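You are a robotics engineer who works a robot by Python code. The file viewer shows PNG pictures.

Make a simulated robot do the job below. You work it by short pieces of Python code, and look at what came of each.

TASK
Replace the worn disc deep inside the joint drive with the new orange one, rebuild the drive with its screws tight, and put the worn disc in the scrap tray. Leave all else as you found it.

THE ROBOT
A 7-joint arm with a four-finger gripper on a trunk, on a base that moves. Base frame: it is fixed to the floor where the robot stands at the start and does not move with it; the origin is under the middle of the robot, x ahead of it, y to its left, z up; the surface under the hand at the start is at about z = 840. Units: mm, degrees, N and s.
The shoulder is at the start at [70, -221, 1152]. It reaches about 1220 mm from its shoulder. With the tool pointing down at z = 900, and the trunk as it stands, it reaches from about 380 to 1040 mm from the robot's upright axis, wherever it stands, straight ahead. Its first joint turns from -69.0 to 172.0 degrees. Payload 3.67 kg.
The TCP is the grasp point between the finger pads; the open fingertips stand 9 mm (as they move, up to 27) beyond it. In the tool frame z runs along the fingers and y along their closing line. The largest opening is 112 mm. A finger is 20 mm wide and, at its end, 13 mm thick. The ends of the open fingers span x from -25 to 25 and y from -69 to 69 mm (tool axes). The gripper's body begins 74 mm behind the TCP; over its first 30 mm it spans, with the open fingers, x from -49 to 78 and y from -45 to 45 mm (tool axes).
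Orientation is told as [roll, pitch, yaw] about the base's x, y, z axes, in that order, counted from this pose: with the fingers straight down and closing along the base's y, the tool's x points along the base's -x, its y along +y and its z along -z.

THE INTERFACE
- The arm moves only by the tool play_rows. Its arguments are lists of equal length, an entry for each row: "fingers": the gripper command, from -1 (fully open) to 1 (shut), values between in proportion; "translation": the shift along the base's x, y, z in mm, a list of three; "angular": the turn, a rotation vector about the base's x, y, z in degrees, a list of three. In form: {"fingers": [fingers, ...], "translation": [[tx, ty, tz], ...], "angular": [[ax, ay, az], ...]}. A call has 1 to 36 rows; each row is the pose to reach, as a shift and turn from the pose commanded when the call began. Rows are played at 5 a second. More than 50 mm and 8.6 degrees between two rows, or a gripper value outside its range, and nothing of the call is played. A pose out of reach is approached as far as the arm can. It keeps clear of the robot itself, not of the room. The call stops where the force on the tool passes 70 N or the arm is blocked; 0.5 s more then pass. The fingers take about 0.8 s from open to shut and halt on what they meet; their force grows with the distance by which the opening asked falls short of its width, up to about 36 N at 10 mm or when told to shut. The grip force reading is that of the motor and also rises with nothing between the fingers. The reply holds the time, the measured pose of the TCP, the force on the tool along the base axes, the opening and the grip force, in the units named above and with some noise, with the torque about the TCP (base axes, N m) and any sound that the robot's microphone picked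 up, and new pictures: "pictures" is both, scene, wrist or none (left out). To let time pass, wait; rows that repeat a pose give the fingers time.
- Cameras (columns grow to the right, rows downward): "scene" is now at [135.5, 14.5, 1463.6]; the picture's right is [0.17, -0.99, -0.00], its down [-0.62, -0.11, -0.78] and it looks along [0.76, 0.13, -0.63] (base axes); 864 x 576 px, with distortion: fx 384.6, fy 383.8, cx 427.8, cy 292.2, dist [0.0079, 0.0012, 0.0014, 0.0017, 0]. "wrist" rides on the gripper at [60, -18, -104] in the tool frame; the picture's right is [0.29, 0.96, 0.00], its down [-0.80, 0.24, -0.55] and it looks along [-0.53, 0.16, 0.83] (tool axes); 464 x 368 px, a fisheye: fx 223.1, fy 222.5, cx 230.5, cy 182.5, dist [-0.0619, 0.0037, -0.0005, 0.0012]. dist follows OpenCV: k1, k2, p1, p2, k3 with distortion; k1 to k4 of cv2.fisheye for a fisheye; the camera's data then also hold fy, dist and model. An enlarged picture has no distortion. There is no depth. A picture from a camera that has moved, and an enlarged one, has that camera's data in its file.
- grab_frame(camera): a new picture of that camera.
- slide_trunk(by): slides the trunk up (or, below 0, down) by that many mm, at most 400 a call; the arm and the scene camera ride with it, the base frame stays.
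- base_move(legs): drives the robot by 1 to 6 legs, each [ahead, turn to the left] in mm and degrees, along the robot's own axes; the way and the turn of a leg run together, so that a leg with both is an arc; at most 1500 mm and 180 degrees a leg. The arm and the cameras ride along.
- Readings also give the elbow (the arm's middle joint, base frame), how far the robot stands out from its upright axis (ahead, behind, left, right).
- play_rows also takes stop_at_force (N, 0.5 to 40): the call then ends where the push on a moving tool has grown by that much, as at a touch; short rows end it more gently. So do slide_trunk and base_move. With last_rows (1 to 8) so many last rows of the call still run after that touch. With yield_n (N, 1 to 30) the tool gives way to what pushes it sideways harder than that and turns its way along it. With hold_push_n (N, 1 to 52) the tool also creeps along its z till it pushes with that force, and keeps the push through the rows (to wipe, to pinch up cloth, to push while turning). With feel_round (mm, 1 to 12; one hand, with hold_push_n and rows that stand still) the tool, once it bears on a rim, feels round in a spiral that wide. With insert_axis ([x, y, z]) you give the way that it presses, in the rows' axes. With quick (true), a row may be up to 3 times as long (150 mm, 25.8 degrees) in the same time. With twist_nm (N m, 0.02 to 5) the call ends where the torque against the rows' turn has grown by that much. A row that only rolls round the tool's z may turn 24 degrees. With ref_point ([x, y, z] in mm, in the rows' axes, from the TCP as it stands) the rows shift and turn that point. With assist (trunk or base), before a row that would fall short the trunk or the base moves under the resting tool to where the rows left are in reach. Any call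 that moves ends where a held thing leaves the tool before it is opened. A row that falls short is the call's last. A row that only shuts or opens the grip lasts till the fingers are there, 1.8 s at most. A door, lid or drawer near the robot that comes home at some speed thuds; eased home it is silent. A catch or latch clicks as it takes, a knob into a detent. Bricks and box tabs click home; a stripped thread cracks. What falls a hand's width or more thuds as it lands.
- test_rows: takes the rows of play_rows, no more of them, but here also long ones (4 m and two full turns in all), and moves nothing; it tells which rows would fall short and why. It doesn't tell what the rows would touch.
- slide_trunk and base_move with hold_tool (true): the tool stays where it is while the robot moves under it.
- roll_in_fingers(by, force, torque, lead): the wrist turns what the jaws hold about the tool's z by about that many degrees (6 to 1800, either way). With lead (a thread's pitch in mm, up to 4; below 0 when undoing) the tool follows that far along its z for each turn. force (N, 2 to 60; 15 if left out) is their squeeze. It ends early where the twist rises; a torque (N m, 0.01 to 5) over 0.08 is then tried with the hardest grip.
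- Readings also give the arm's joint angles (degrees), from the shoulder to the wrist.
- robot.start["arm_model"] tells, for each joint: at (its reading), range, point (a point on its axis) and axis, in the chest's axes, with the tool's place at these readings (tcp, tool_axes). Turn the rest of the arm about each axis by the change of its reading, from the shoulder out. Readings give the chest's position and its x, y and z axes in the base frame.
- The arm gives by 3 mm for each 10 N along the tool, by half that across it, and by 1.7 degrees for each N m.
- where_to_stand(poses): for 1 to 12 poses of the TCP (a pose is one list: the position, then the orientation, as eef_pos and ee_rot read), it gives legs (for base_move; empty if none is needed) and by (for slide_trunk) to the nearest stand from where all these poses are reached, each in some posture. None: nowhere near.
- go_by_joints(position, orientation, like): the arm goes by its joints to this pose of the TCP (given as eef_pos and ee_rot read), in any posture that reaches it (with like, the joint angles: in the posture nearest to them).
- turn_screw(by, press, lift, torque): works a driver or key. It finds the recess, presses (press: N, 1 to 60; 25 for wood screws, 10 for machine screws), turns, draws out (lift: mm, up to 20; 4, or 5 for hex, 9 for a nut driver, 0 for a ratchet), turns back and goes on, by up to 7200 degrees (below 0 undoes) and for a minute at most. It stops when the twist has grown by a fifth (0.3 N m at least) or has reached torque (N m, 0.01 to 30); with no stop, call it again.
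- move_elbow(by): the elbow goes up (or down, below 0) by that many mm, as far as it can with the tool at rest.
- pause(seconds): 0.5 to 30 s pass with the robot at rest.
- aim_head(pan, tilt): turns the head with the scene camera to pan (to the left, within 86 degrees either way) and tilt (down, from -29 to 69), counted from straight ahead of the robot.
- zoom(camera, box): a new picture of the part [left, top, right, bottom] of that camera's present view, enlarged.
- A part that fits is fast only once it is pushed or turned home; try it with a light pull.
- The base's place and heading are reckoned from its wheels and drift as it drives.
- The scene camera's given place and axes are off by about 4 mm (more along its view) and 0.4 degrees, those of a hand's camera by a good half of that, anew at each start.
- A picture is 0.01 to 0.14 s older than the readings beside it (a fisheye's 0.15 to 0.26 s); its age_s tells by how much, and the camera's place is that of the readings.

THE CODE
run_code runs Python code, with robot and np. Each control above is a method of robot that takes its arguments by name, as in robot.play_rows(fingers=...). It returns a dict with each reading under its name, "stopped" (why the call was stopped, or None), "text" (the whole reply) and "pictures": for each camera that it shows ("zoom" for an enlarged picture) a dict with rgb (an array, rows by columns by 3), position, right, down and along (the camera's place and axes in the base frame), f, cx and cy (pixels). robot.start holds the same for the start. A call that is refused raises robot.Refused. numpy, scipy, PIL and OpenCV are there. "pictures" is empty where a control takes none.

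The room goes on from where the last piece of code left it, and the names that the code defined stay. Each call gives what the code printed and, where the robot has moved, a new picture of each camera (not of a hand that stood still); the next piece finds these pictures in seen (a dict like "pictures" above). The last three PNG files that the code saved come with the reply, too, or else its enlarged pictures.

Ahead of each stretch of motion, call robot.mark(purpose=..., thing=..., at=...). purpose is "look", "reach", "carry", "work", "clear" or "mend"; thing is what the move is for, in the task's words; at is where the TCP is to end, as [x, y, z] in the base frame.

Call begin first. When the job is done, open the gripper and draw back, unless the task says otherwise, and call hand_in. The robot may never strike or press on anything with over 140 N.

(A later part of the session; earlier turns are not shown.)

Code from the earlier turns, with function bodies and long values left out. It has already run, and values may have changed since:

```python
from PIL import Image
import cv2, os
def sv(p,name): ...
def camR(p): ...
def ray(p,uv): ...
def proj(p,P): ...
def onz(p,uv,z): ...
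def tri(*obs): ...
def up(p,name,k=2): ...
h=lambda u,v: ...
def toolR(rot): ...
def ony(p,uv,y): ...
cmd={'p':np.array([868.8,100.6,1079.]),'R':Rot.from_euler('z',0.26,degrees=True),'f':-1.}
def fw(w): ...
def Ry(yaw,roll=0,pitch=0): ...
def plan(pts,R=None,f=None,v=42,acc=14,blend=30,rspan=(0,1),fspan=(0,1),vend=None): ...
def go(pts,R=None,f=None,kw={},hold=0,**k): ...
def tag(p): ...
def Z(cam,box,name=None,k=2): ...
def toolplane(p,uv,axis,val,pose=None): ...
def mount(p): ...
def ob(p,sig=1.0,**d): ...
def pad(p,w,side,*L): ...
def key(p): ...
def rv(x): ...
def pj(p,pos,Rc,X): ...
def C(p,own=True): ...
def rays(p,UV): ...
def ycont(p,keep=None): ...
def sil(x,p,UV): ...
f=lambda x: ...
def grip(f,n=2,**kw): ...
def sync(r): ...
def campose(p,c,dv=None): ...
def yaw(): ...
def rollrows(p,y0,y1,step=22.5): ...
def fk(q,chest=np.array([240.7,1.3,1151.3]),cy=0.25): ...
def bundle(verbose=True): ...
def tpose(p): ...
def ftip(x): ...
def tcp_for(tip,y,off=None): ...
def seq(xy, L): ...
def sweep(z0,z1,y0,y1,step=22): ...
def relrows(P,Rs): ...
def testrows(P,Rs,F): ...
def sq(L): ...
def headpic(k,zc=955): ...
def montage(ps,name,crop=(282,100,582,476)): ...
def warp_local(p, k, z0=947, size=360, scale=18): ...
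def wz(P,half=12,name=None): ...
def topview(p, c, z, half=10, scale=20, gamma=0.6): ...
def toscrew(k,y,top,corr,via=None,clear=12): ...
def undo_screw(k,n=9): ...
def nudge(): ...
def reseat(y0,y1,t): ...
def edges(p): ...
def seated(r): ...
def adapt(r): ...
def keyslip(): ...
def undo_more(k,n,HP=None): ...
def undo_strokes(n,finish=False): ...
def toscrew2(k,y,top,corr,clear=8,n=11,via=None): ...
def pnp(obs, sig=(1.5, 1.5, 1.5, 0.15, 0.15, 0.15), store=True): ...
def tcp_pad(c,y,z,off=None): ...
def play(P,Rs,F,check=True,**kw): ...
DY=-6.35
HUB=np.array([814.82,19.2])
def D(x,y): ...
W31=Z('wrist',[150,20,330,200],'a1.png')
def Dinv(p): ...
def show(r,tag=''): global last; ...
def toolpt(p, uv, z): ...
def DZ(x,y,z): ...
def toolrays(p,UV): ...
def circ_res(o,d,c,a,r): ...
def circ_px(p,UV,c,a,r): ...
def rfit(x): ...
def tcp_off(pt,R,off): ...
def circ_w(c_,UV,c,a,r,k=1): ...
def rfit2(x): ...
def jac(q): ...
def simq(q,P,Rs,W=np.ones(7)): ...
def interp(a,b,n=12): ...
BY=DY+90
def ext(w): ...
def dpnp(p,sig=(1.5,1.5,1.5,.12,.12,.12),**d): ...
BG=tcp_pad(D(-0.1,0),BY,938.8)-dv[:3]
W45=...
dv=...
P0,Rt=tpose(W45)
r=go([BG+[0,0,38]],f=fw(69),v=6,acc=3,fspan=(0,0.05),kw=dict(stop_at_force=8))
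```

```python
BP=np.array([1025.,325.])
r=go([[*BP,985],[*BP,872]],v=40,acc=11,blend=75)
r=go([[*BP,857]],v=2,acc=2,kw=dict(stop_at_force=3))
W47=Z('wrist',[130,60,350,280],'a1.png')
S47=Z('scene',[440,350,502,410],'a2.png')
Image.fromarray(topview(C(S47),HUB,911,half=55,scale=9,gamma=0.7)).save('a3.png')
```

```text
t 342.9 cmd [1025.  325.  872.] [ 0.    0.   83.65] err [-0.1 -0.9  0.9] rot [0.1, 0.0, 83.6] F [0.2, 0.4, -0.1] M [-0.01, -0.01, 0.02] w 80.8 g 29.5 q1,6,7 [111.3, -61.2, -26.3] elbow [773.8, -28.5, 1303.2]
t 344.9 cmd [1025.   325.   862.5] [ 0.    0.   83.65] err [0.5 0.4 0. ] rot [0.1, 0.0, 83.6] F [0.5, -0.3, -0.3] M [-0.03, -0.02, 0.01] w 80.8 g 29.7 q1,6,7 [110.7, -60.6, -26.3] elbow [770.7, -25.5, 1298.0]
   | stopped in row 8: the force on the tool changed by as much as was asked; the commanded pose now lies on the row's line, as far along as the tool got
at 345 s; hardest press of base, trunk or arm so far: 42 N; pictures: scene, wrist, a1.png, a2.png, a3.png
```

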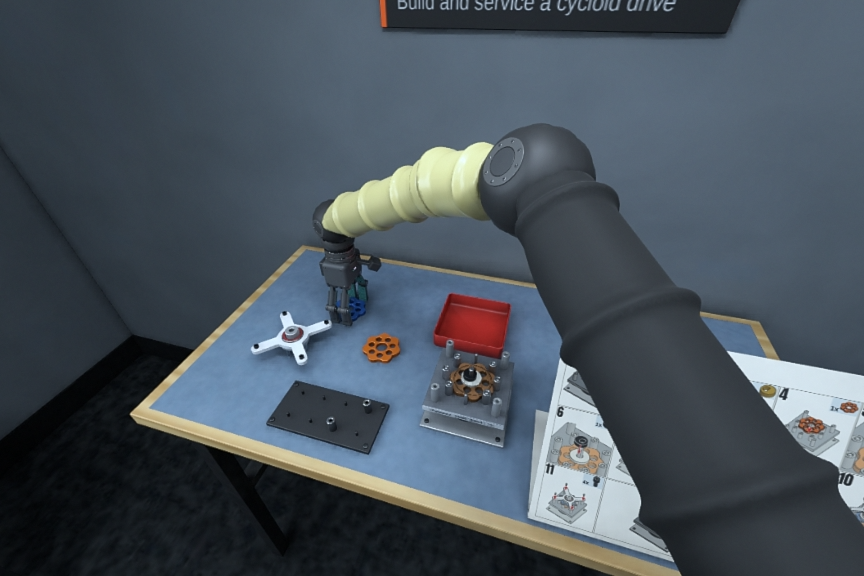

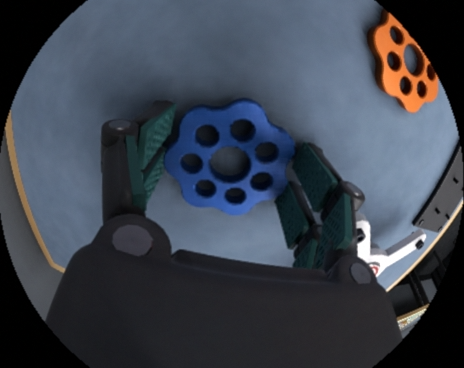

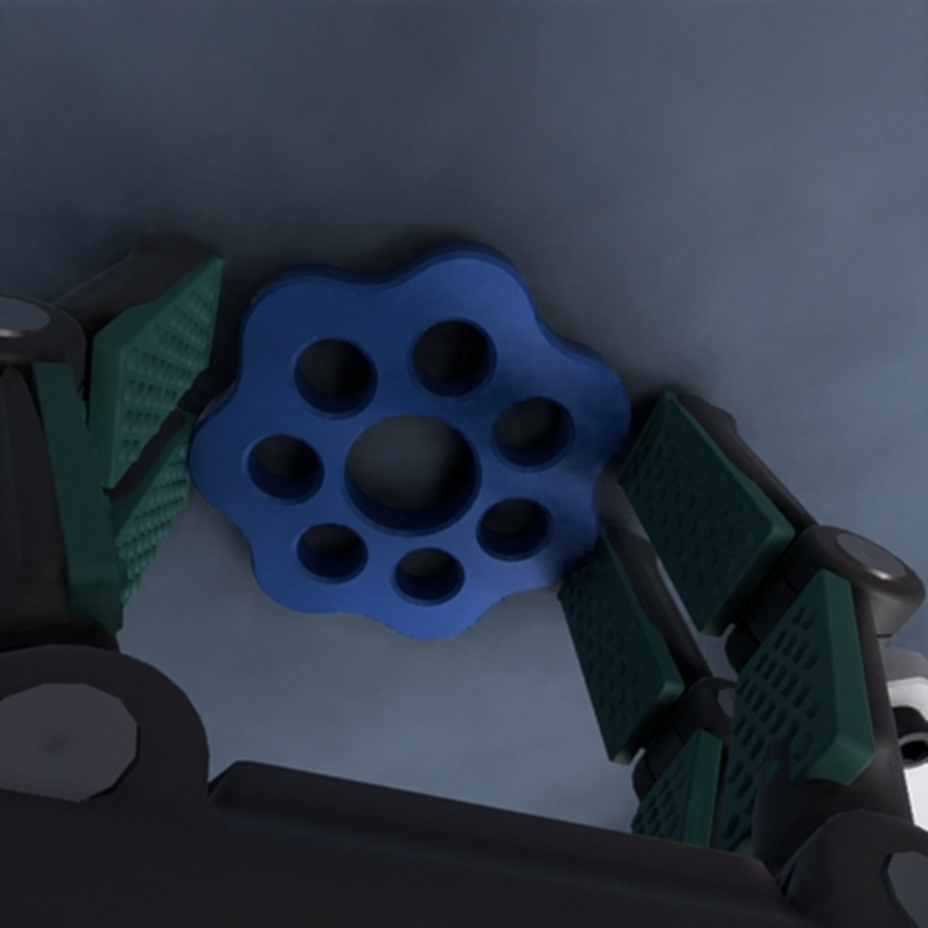

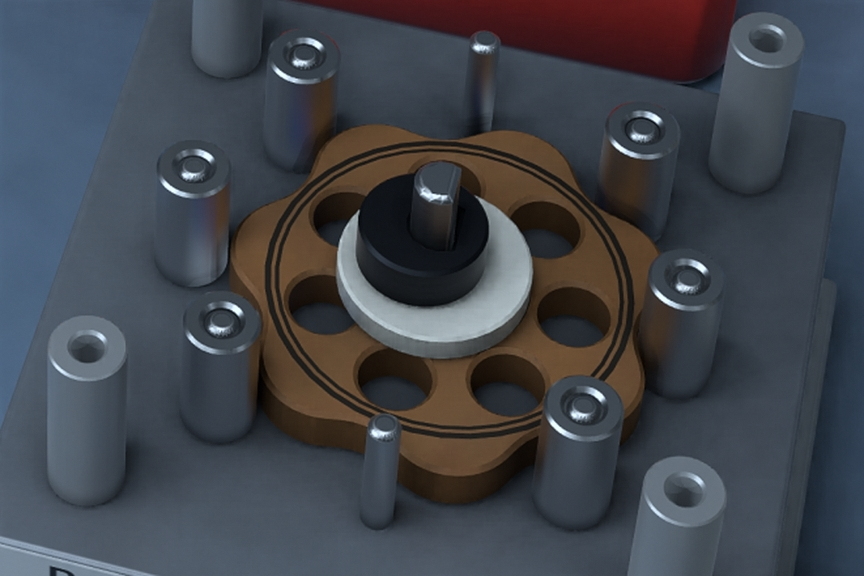

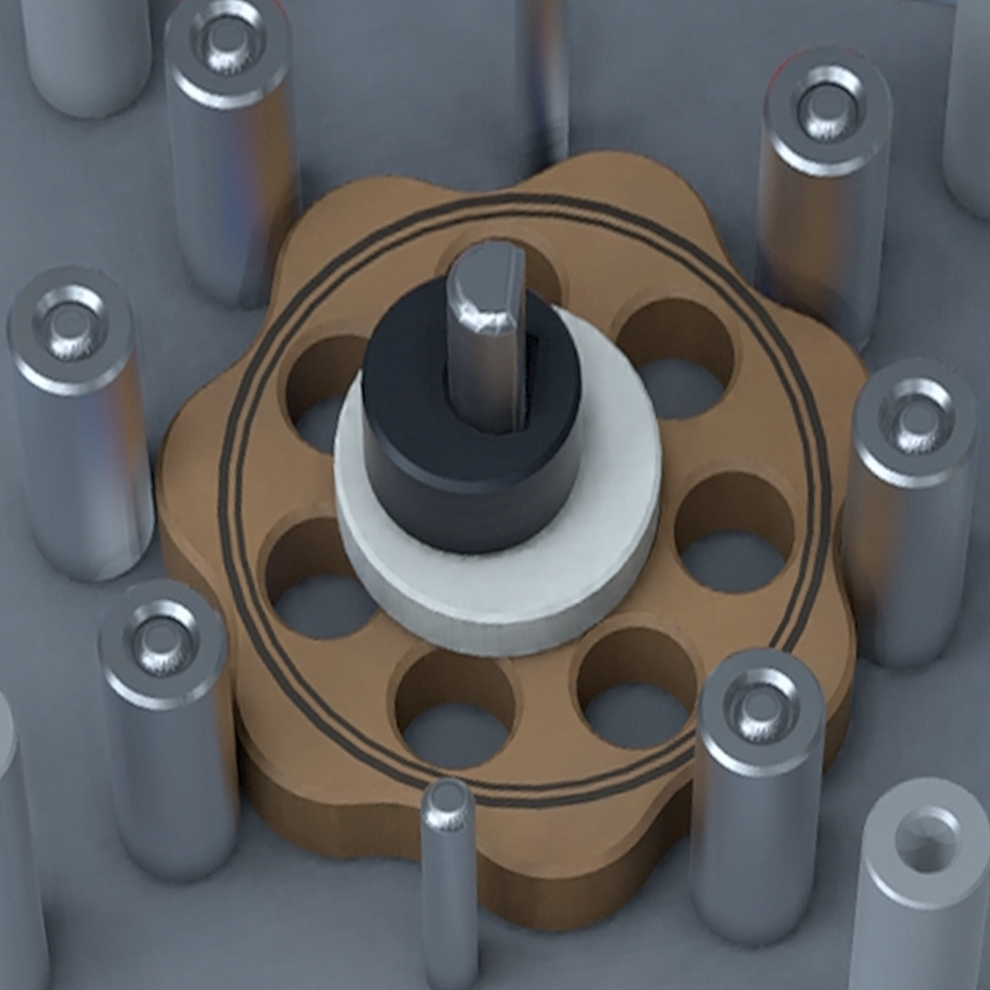

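```python
BLUEPUT=cmd['p'].copy()
robot.mark(purpose='clear',thing='blue disc',at=[1025,325,900])
r=grip(fw(92),2)
W48=Z('wrist',[130,60,350,280])
CY=BY-22.5
CG=tcp_pad(D(0,2.6),CY,944.7)
robot.mark(purpose='reach',thing='black cam',at=[float(v) for v in CG])
r=go([[*BP,990],[CG[0],CG[1],1000],[CG[0],CG[1],978]],R=Ry(CY),f=fw(32),blend=[85,18],fspan=(0.15,0.9),rspan=(0.12,0.9))
W49=Z('wrist',[130,40,350,260],'a1.png')
S49=Z('scene',[425,335,515,415],'a2.png')
```

```text
t 345.7 cmd [1025.   325.   862.5] [ 0.    0.   83.65] err [ 0.8  0.5 -0.5] rot [0.2, 0.0, 83.6] F [0.6, -0.1, 0.0] M [0.0, -0.02, 0.0] w 91.9 g 0.1 q1,6,7 [110.5, -60.7, -26.4] elbow [775.7, -29.3, 1293.5]
   | mean force: [-0.18, -0.18, 0.02]
t 349.5 cmd [815.    21.39 978.  ] [ 0.    0.   61.15] err [-0.4   0.21  1.8 ] rot [0.1, 0.0, 61.3] F [0.1, -0.1, -0.6] M [0.01, -0.01, -0.01] w 31.9 g 0.2 q1,6,7 [144.4, -38.9, 0.2] elbow [639.6, -252.9, 1557.8]
at 350 s; hardest press of base, trunk or arm so far: 42 N; pictures: scene, wrist, a1.png, a2.png
```

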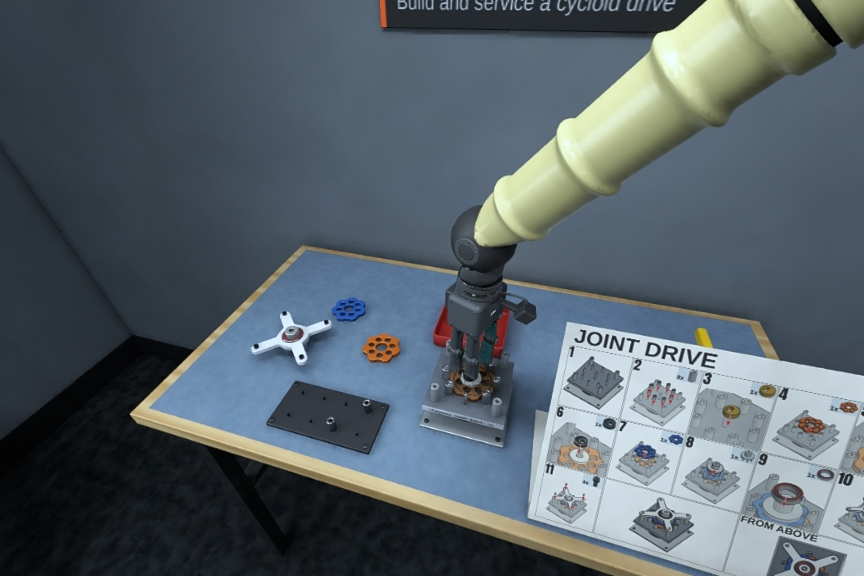

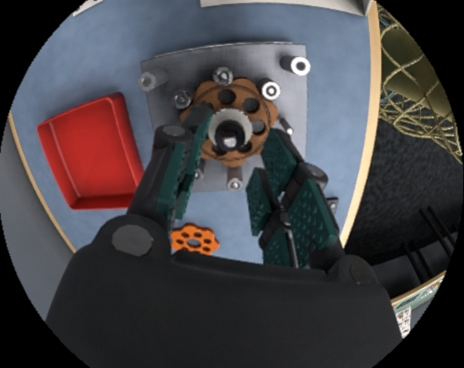

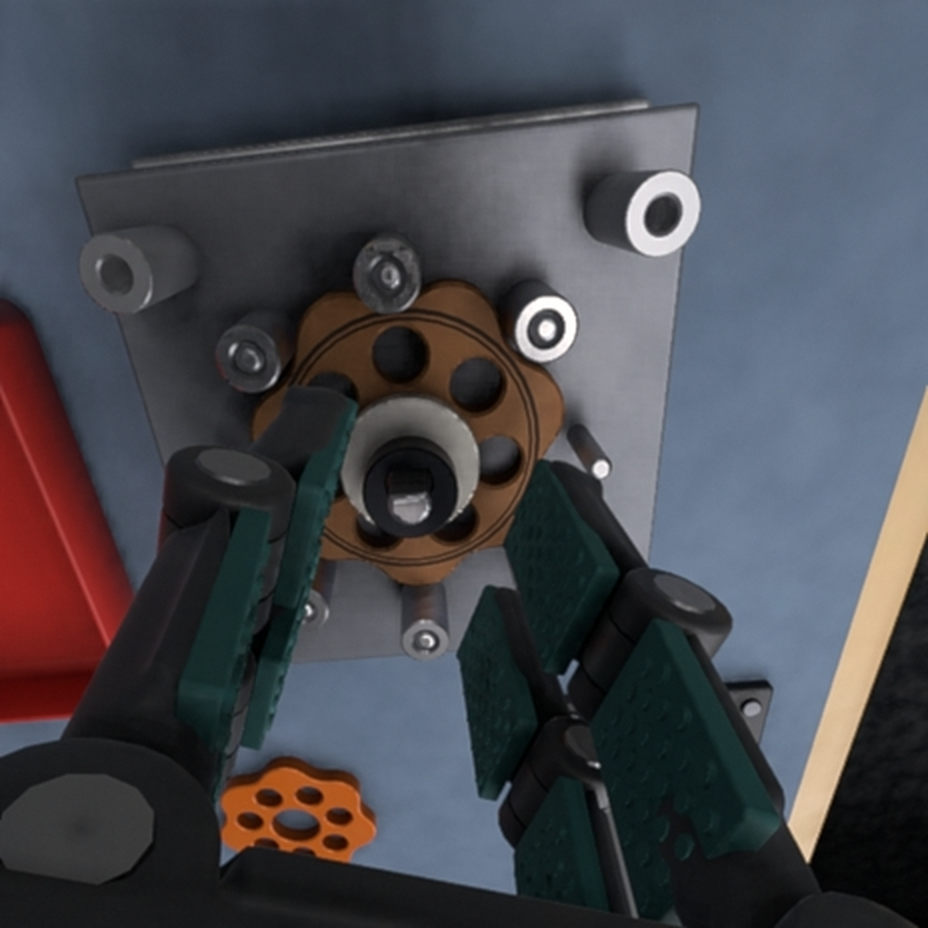

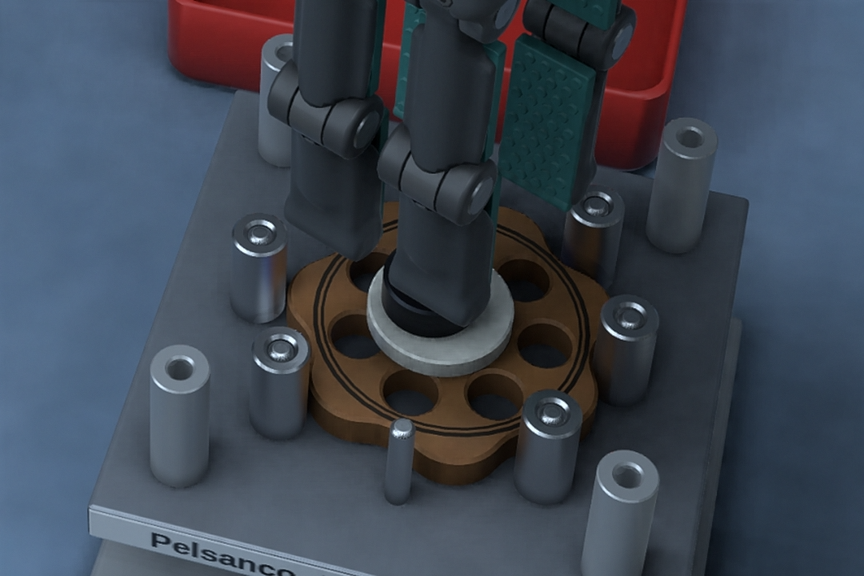

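```python
dv=dpnp(W49,sig=(2,2,2,.12,.12,.12),oNR=(663,213),oFR=(114,273),rFR=(248,357),rR=(388,276),rNR=(546,328),rN=(601,468),rL=(425,640))
for n,a,b in (('cam',(410,488),(422,211)),('w0',(400,353),(574,317)),('w1',(477,384),(508,384))):
    T,e=tri((C(W49),h(*a)),(C(S47),b));print(n,Dinv(T),e)
W50=wz(np.r_[HUB,926],22)
Image.fromarray(np.hstack([topview(C(W50),HUB,926,half=20,scale=15,gamma=0.5),topview(C(W49),HUB,910.5,half=50,scale=6,gamma=0.6)])).save('a3.png')
```

```text
pnp [-0.53 -0.1   1.12  0.   -0.02  0.09] rms px 0.4050238039042657
cam [  0.41   1.8  927.9 ] [1.36, 1.36]
w0 [ -0.26 -27.   909.67] [0.02, 0.02]
w1 [-18.6  -18.05 909.95] [0.03, 0.03]
at 350 s; hardest press of base, trunk or arm so far: 42 N; pictures: a3.png
```

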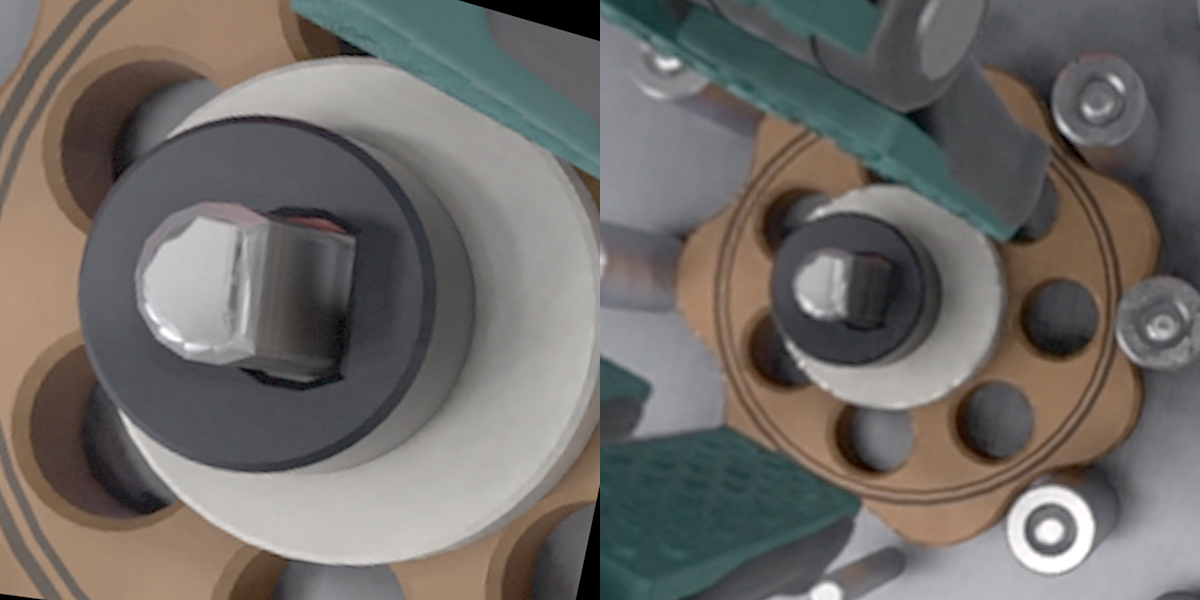

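```python
CG=tcp_pad(D(0.1,2.75),CY,944.7)-dv[:3];print(CG)
r=go([[CG[0],CG[1],962],CG],f=fw(29),v=10,acc=5,blend=3,kw=dict(stop_at_force=6))
if not r['stopped']:
    r=grip(fw(14),3)
    W51=Z('wrist',[130,60,350,280],'a1.png')
    robot.mark(purpose='carry',thing='black cam',at=[832,175,870])
    r=go([CG+[0,0,38]],v=6,acc=3,kw=dict(stop_at_force=8))
    W52=Z('wrist',[130,60,350,280],'a3.png')
    S52=Z('scene',[425,335,515,415],'a2.png')
```

```text
[815.64  21.62 943.58]
t 351.5 cmd [815.64  21.62 943.58] [ 0.    0.   61.15] err [-0.24 -0.52  1.12] rot [0.1, 0.1, 61.2] F [-0.8, -0.2, 0.4] M [-0.02, 0.01, -0.01] w 29.2 g 0.1 q1,6,7 [142.0, -35.1, 1.1] elbow [655.6, -230.0, 1543.3]
t 352.5 cmd [815.64  21.62 943.58] [ 0.    0.   61.15] err [0.16 1.78 1.62] rot [0.1, 0.0, 61.2] F [-0.1, -0.7, 1.4] M [-0.01, 0.01, -0.01] w 21.1 g 22.1 q1,6,7 [142.1, -35.2, 1.1] elbow [656.2, -231.4, 1543.6]
   | mean force: [-0.14, -0.04, 0.84]
t 354.6 cmd [815.64  21.62 981.58] [ 0.    0.   61.15] err [-0.84 -0.42  0.22] rot [0.1, 0.0, 61.2] F [0.2, -0.5, 0.8] M [0.02, 0.01, -0.02] w 21.1 g 22.1 q1,6,7 [144.5, -39.5, 0.0] elbow [636.9, -252.3, 1556.4]
at 355 s; hardest press of base, trunk or arm so far: 42 N; pictures: scene, wrist, a1.png, a3.png, a2.png
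```

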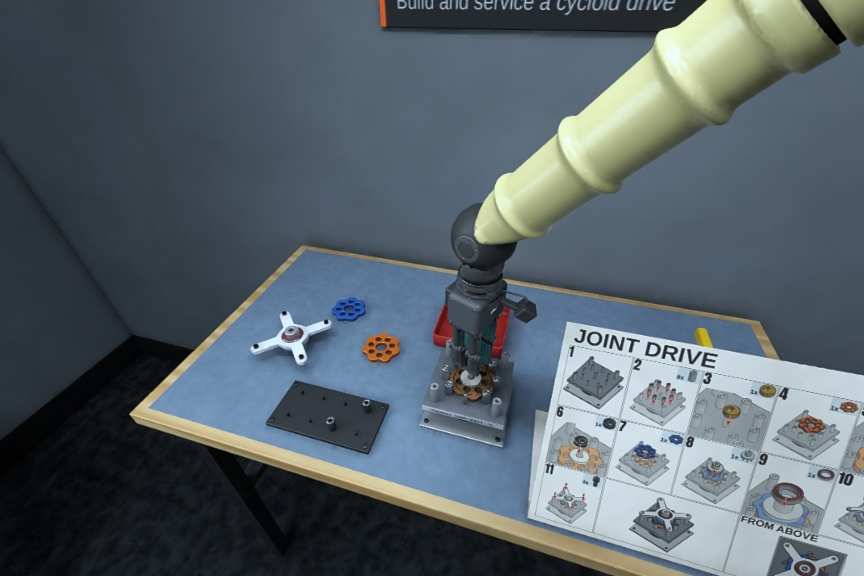

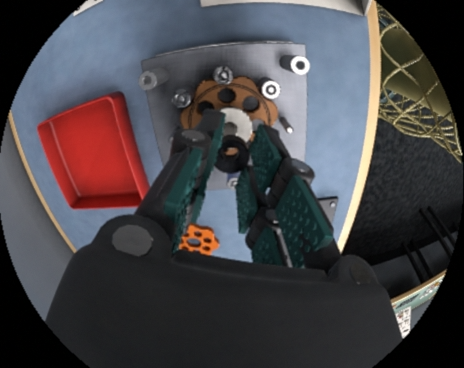

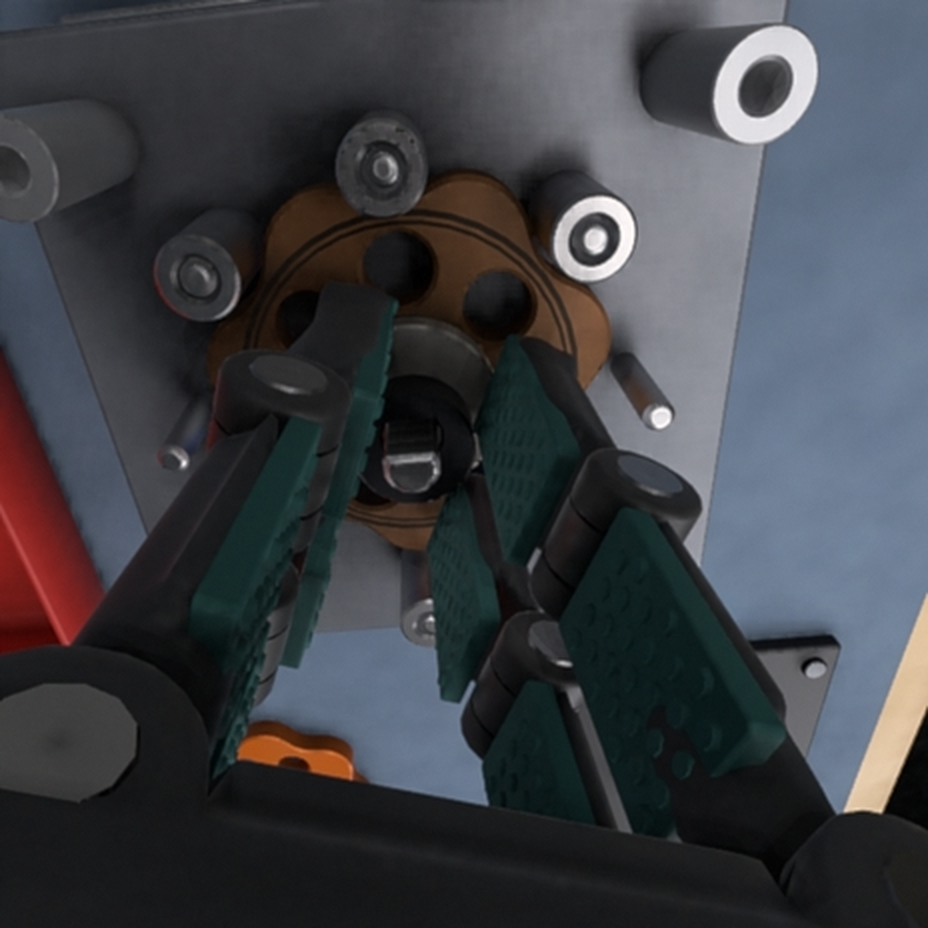

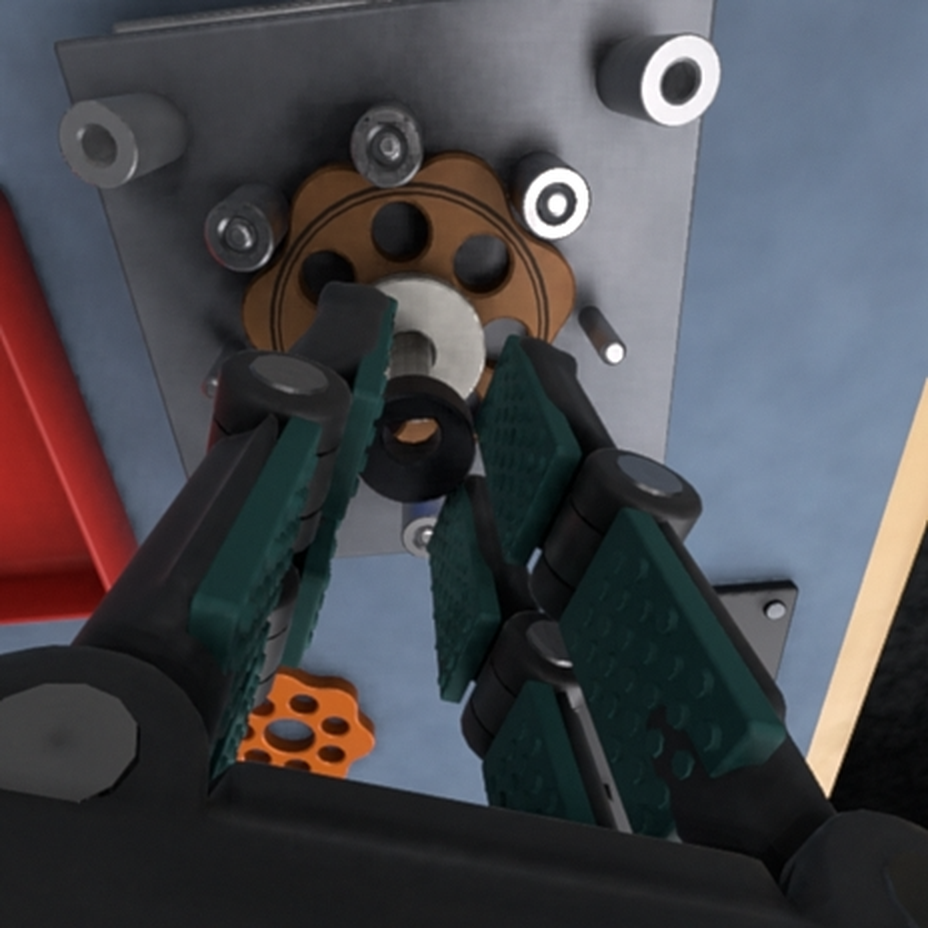

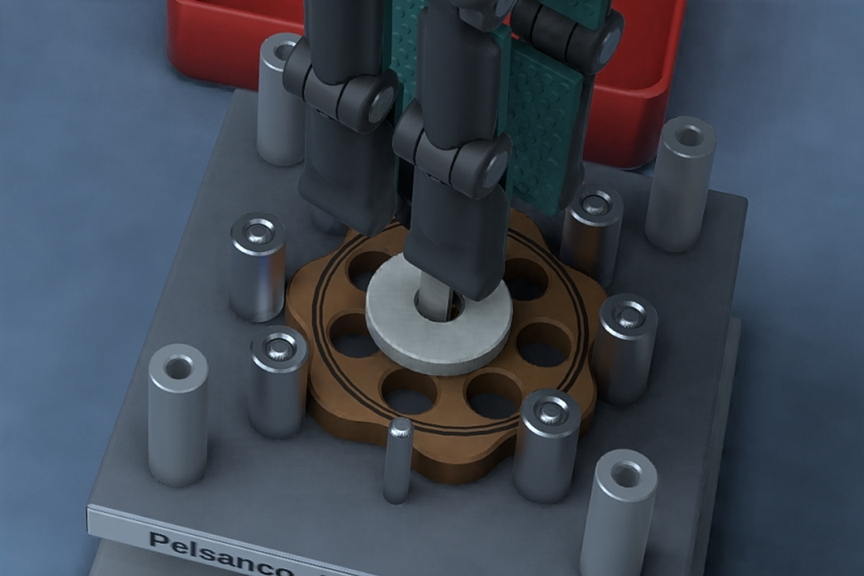

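```python
CP=np.array([832.,235.])
robot.mark(purpose='carry',thing='black cam',at=[832,235,869])
r=go([[*CP,990],[*CP,877]],v=40,acc=11,blend=70)
r=go([[*CP,864]],v=2,acc=2,kw=dict(stop_at_force=3))
W53=Z('wrist',[130,60,350,280],'a1.png')
S53=Z('scene',[440,350,502,410],'a2.png')
Image.fromarray(topview(C(S53),HUB,910,half=55,scale=9,gamma=0.7)).save('a3.png')
```

```text
t 357.3 cmd [832. 235. 877.] [ 0.    0.   61.15] err [0.4 0.1 1.5] rot [0.1, 0.1, 61.2] F [-0.1, -0.7, -0.3] M [-0.02, -0.02, 0.01] w 21.1 g 21.5 q1,6,7 [131.7, -38.0, 7.8] elbow [700.1, -53.6, 1457.7]
t 359.2 cmd [832.  235.  869.7] [ 0.    0.   61.15] err [0.6 0.3 0. ] rot [0.1, 0.0, 61.2] F [-0.6, 0.1, 0.4] M [-0.02, -0.01, 0.03] w 21.1 g 22.4 q1,6,7 [131.1, -37.3, 7.9] elbow [698.9, -50.9, 1454.5]
   | stopped in row 7: the force on the tool changed by as much as was asked; the commanded pose now lies on the row's line, as far along as the tool got
at 359 s; hardest press of base, trunk or arm so far: 42 N; pictures: scene, wrist, a1.png, a2.png, a3.png
```

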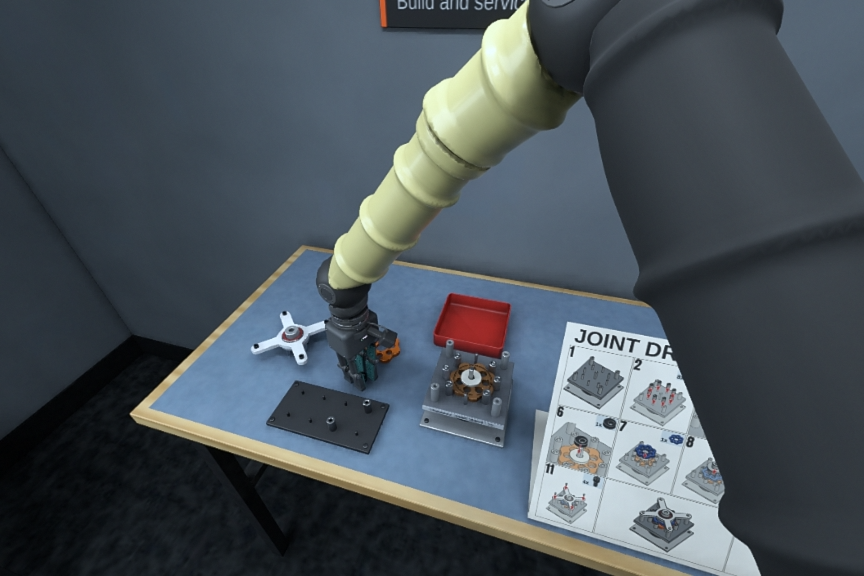

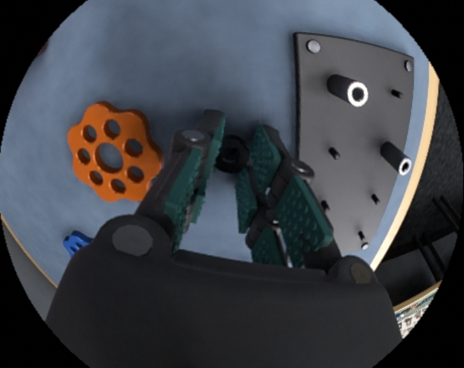

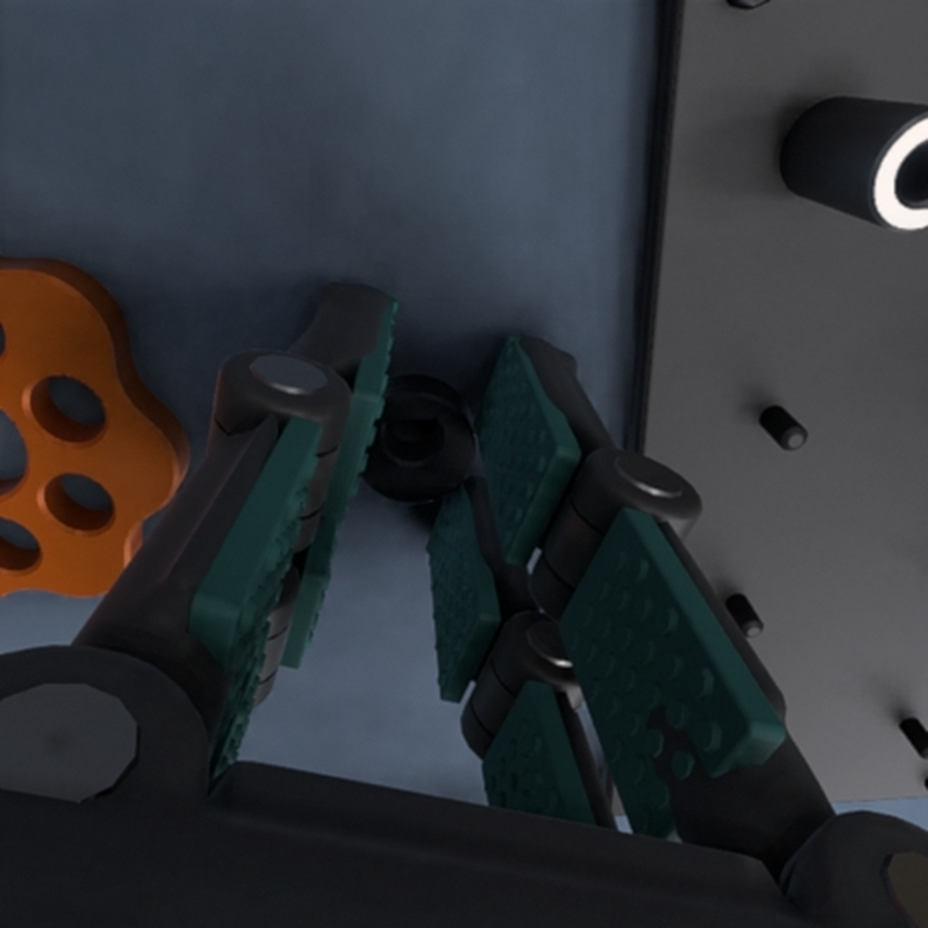

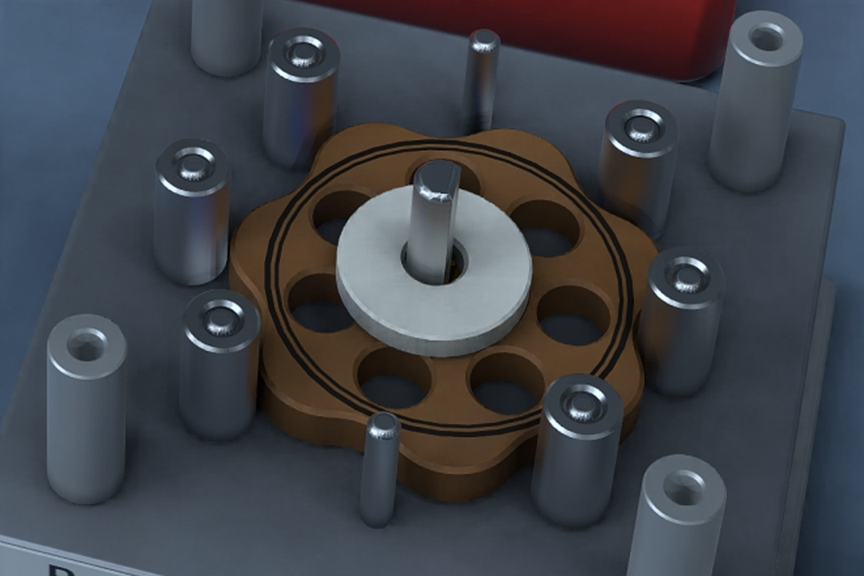

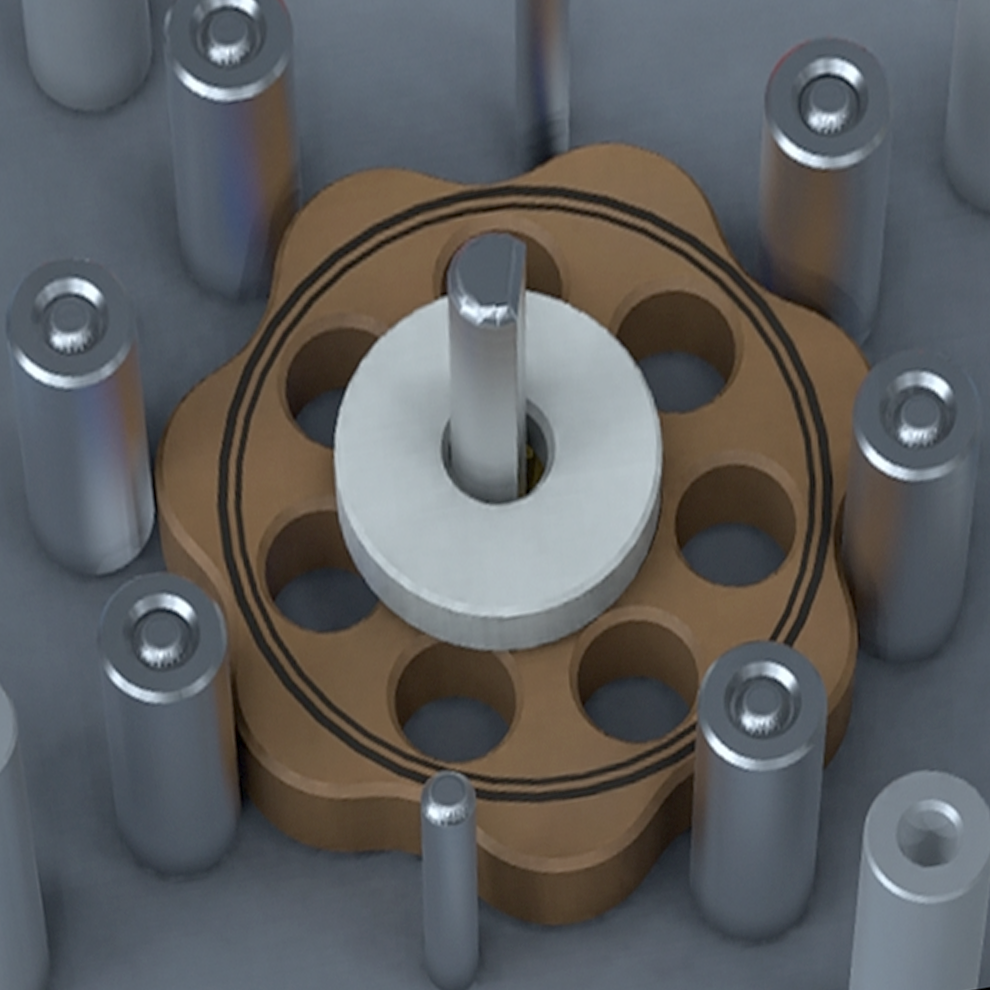

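```python
CAMPUT=cmd['p'].copy()
robot.mark(purpose='clear',thing='black cam',at=[832,235,900])
r=grip(fw(32),2)
W54=Z('wrist',[130,60,350,280])
WG=tcp_pad(D(0.2,0),BY,922.6)
robot.mark(purpose='reach',thing='worn disc',at=[float(v) for v in WG])
r=go([[*CP,995],[WG[0]+0.4,WG[1],1000],[WG[0]+0.4,WG[1],962]],R=Ry(BY),f=fw(88),blend=[70,26],fspan=(0.15,0.8),rspan=(0.12,0.8))
W55=Z('wrist',[130,40,350,260],'a1.png')
S55=Z('scene',[425,335,515,415],'a2.png')
```

```text
t 360.3 cmd [832.  235.  869.7] [ 0.    0.   61.15] err [-0.5  0.4 -0.3] rot [0.1, 0.0, 61.2] F [0.9, -0.2, 0.1] M [0.03, -0.01, -0.02] w 31.3 g 0.0 q1,6,7 [131.2, -37.2, 7.9] elbow [698.9, -50.9, 1454.5]
   | mean force: [0.06, -0.13, 0.29]
t 363.2 cmd [815.47  18.77 962.  ] [ 0.    0.   83.65] err [-0.27 -0.17  0.2 ] rot [-0.2, -0.1, 83.5] F [-0.4, -0.8, 0.1] M [0.01, -0.02, -0.02] w 88.0 g 0.0 q1,6,7 [140.1, -41.0, -15.1] elbow [668.1, -279.7, 1529.9]
at 363 s; hardest press of base, trunk or arm so far: 42 N; pictures: scene, wrist, a1.png, a2.png
```

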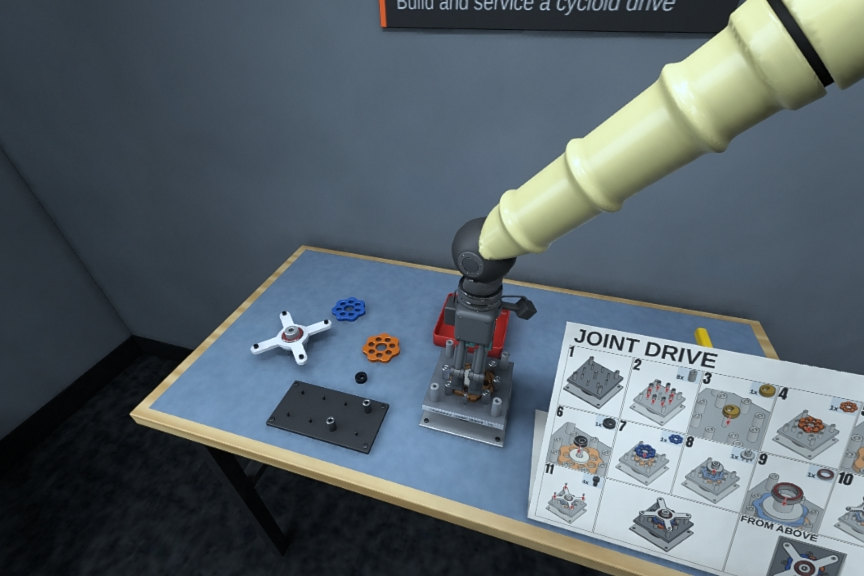

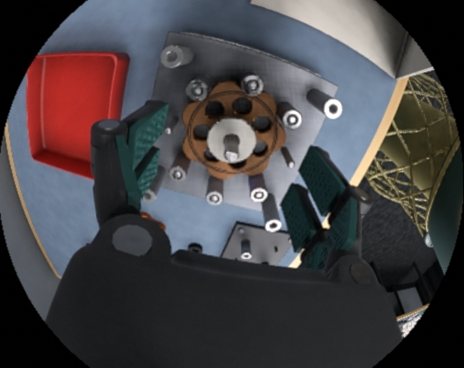

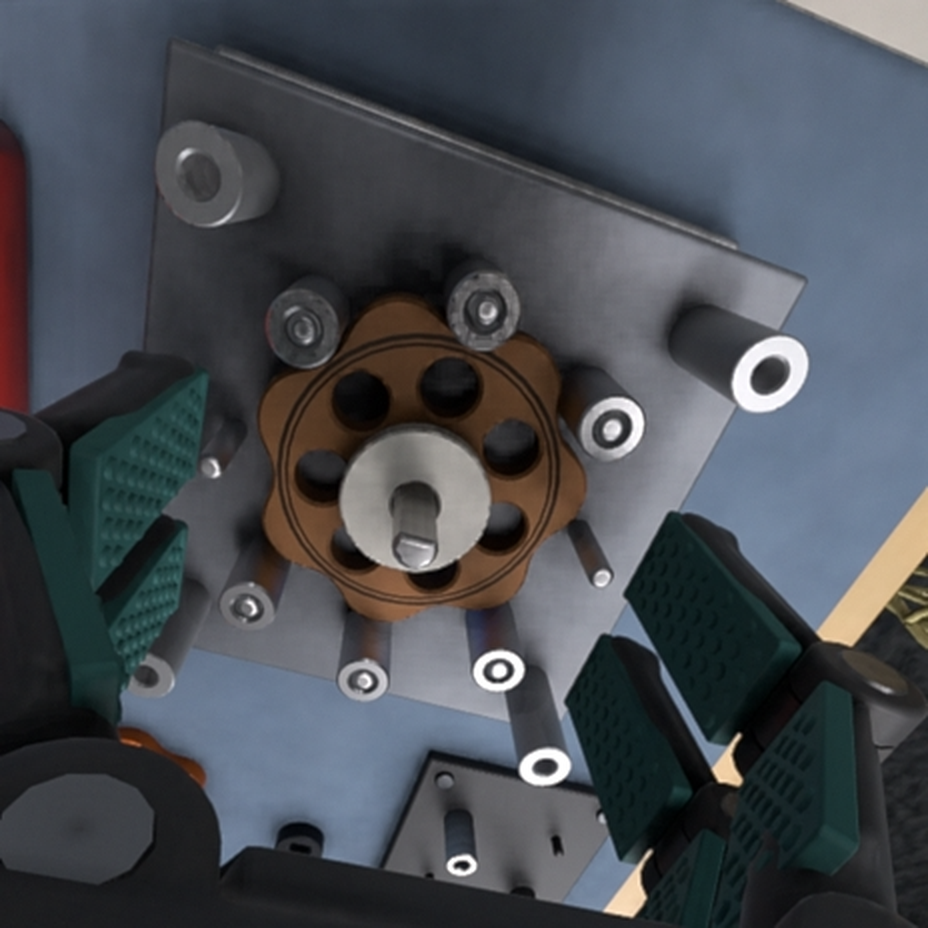

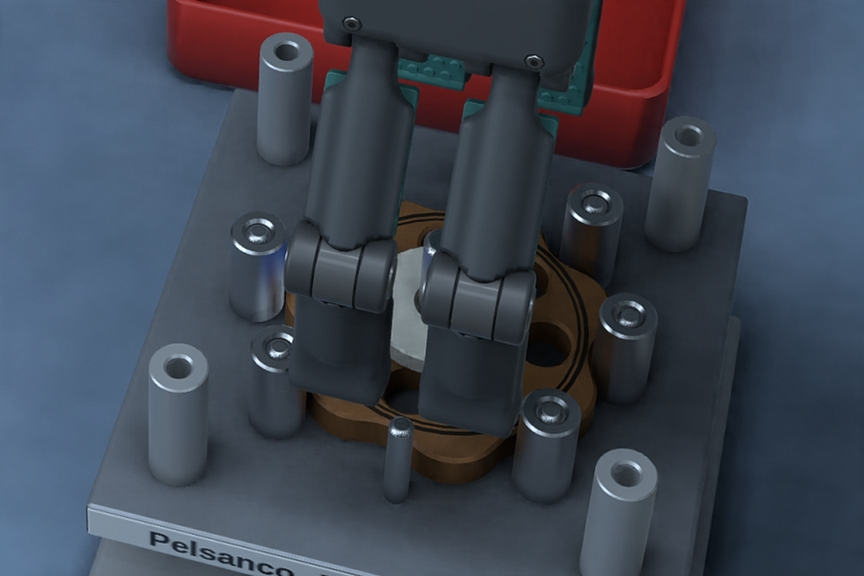

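```python
dv=dpnp(W55,sig=(2,2,2,.12,.12,.12),oNR=(770,374),oFR=(198,175),oNL=(545,766),rFR=(302,328),rR=(486,311),rNR=(611,429),rN=(602,578),rF=(210,467),rNL=(499,670),rL=(363,681),rFL=(247,607))
def discfit(c,c0,z,ph0,rh=23.5,r=7.45,name=None,mask=None,rb=None):
    # fit centre and phase of the seven chamfered holes in a top view, by edge strength
    sc=10;half=45;im=topview(c,c0,z,half=half,scale=sc,gamma=0.6).astype(np.float32)
    g=cv2.GaussianBlur(im,(0,0),1.5);gx=cv2.Sobel(g,cv2.CV_32F,1,0);gy=cv2.Sobel(g,cv2.CV_32F,0,1)
    from scipy.ndimage import map_coordinates
    from scipy.optimize import minimize
    th=np.linspace(0,2*np.pi,60,endpoint=False);n=im.shape[0]
    def pts(x):
        a=np.radians(x[2]+np.arange(7)*360/7)
        cx=x[0]+x[3]*np.cos(a);cy=x[1]+x[3]*np.sin(a)
        return (cx[:,None]+x[4]*np.cos(th)).ravel(),(cy[:,None]+x[4]*np.sin(th)).ravel()
    nx=np.tile(np.cos(th),7);ny=np.tile(np.sin(th),7)
    def sco(x):
        px,py=pts(x);rc=[(n-1)/2-px*sc,(n-1)/2-py*sc]
        e=sum(np.abs(map_coordinates(gy[...,k],rc,order=1)*nx+map_coordinates(gx[...,k],rc,order=1)*ny) for k in range(3))
        return -np.sqrt(e+1).mean()
    best=None
    for d in (-3,0,3):
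        for dx,dy in ((0,0),(.7,0),(-.7,0),(0,.7),(0,-.7)):
            x0=np.array([dx,dy,ph0+d,rh,r]);s=minimize(sco,x0,method='Nelder-Mead',options=dict(initial_simplex=np.vstack([x0,x0+np.diag([.4,.4,1,.2,.15])]),xatol=.01,fatol=1e-4))
            if best is None or s.fun<best.fun: best=s
    x=best.x
    if name:
        o=im.astype(np.uint8).copy();px,py=pts(x)
        for a,b in zip(px,py): cv2.circle(o,(int(round((n-1)/2-b*sc)),int(round((n-1)/2-a*sc))),1,(0,255,0),-1)
        Image.fromarray(o).save(name)
    return np.array(c0[:2])+x[:2],x[2],x[3],x[4],best.fun
c,ph,*rest=discfit(C(W55),D(0,-3.1),910,DY-90,name='a3.png');print(Dinv(c),ph-DY,rest)
WORN=(c,ph)
c,ph,*rest=discfit(C(S53),D(0,-3.1),910,DY-90);print(Dinv(c),ph-DY,rest)
c,ph,*rest=discfit(C(W45),D(0,2.7),926.5,DY-90);print('blue',Dinv(c),ph-DY,rest)
c,ph,*rest=discfit(C(W31),D(0,2.7),926.5,DY-90);print('blue',Dinv(c),ph-DY,rest)
```

```text
pnp [-0.14 -0.04 -0.12 -0.01 -0.04 -0.02] rms px 0.3178403977726369
[ 0.16 -3.34] -90.12798344218177 [np.float64(23.433858908340763), np.float64(6.613044198514415), np.float64(-9.644781769503858)]
[-0.41 -3.41] -90.07032303670815 [np.float64(23.556552479576148), np.float64(6.780639100641949), np.float64(-11.182560300414508)]
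blue [0.41 3.15] -90.07670888035949 [np.float64(23.330670938291938), np.float64(7.292615848024642), np.float64(-11.900748124637325)]
blue [0.35 2.76] -90.03491320780105 [np.float64(23.57952647093439), np.float64(7.6286319889328915), np.float64(-16.163025480539908)]
at 363 s; hardest press of base, trunk or arm so far: 42 N; pictures: a3.png
```

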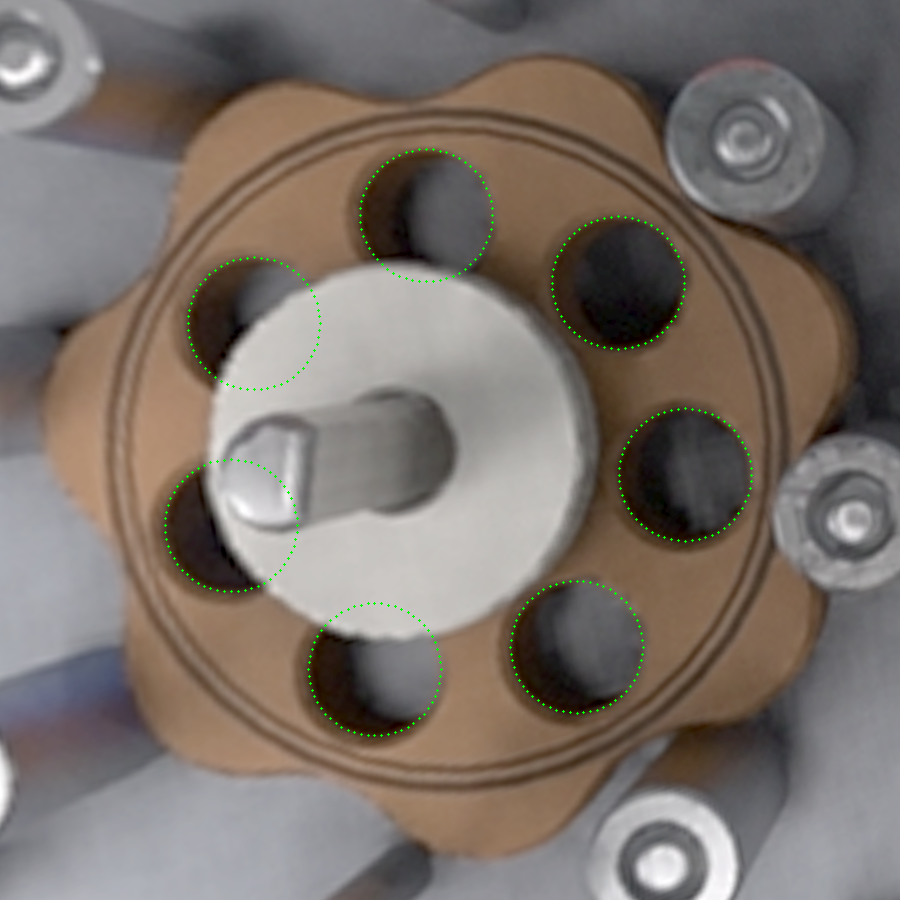

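```python
WG=tcp_pad(D(0.1,0),BY,922.6)-dv[:3];print(WG)
r=go([[WG[0],WG[1],950],WG],f=fw(87),v=10,acc=5,blend=3,kw=dict(stop_at_force=6))
if not r['stopped']:
    r=grip(fw(70),3)
    W56=Z('wrist',[130,60,350,280],'a1.png')
    robot.mark(purpose='carry',thing='worn disc',at=[1042,195,863])
    r=go([WG+[0,0,54]],v=6,acc=3,kw=dict(stop_at_force=8))
    W57=Z('wrist',[130,60,350,280],'a3.png')
    S57=Z('scene',[425,335,515,425],'a2.png')
```

```text
[815.11  18.82 922.72]
t 365.4 cmd [815.11  18.82 922.72] [ 0.    0.   83.65] err [-0.11  0.98  0.18] rot [-0.2, 0.0, 83.5] F [0.8, -0.7, 0.1] M [-0.03, 0.01, -0.05] w 88.0 g 0.0 q1,6,7 [137.7, -36.7, -13.4] elbow [682.9, -255.3, 1515.0]
t 366.4 cmd [815.11  18.82 922.72] [ 0.    0.   83.65] err [-0.61 -0.22 -0.82] rot [-0.1, 0.0, 83.5] F [-0.5, 0.5, -0.8] M [0.01, 0.03, -0.03] w 80.7 g 35.1 q1,6,7 [137.7, -36.7, -13.4] elbow [682.9, -255.3, 1515.0]
   | mean force: [-0.39, -0.04, -0.05]
t 369.3 cmd [815.11  18.82 976.72] [ 0.    0.   83.65] err [ 1.19  0.98 -0.02] rot [-0.2, -0.1, 83.5] F [0.2, 0.4, -0.1] M [-0.02, -0.02, -0.03] w 80.7 g 35.7 q1,6,7 [141.5, -42.2, -16.5] elbow [654.8, -284.2, 1539.0]
at 369 s; hardest press of base, trunk or arm so far: 42 N; pictures: scene, wrist, a1.png, a3.png, a2.png
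```

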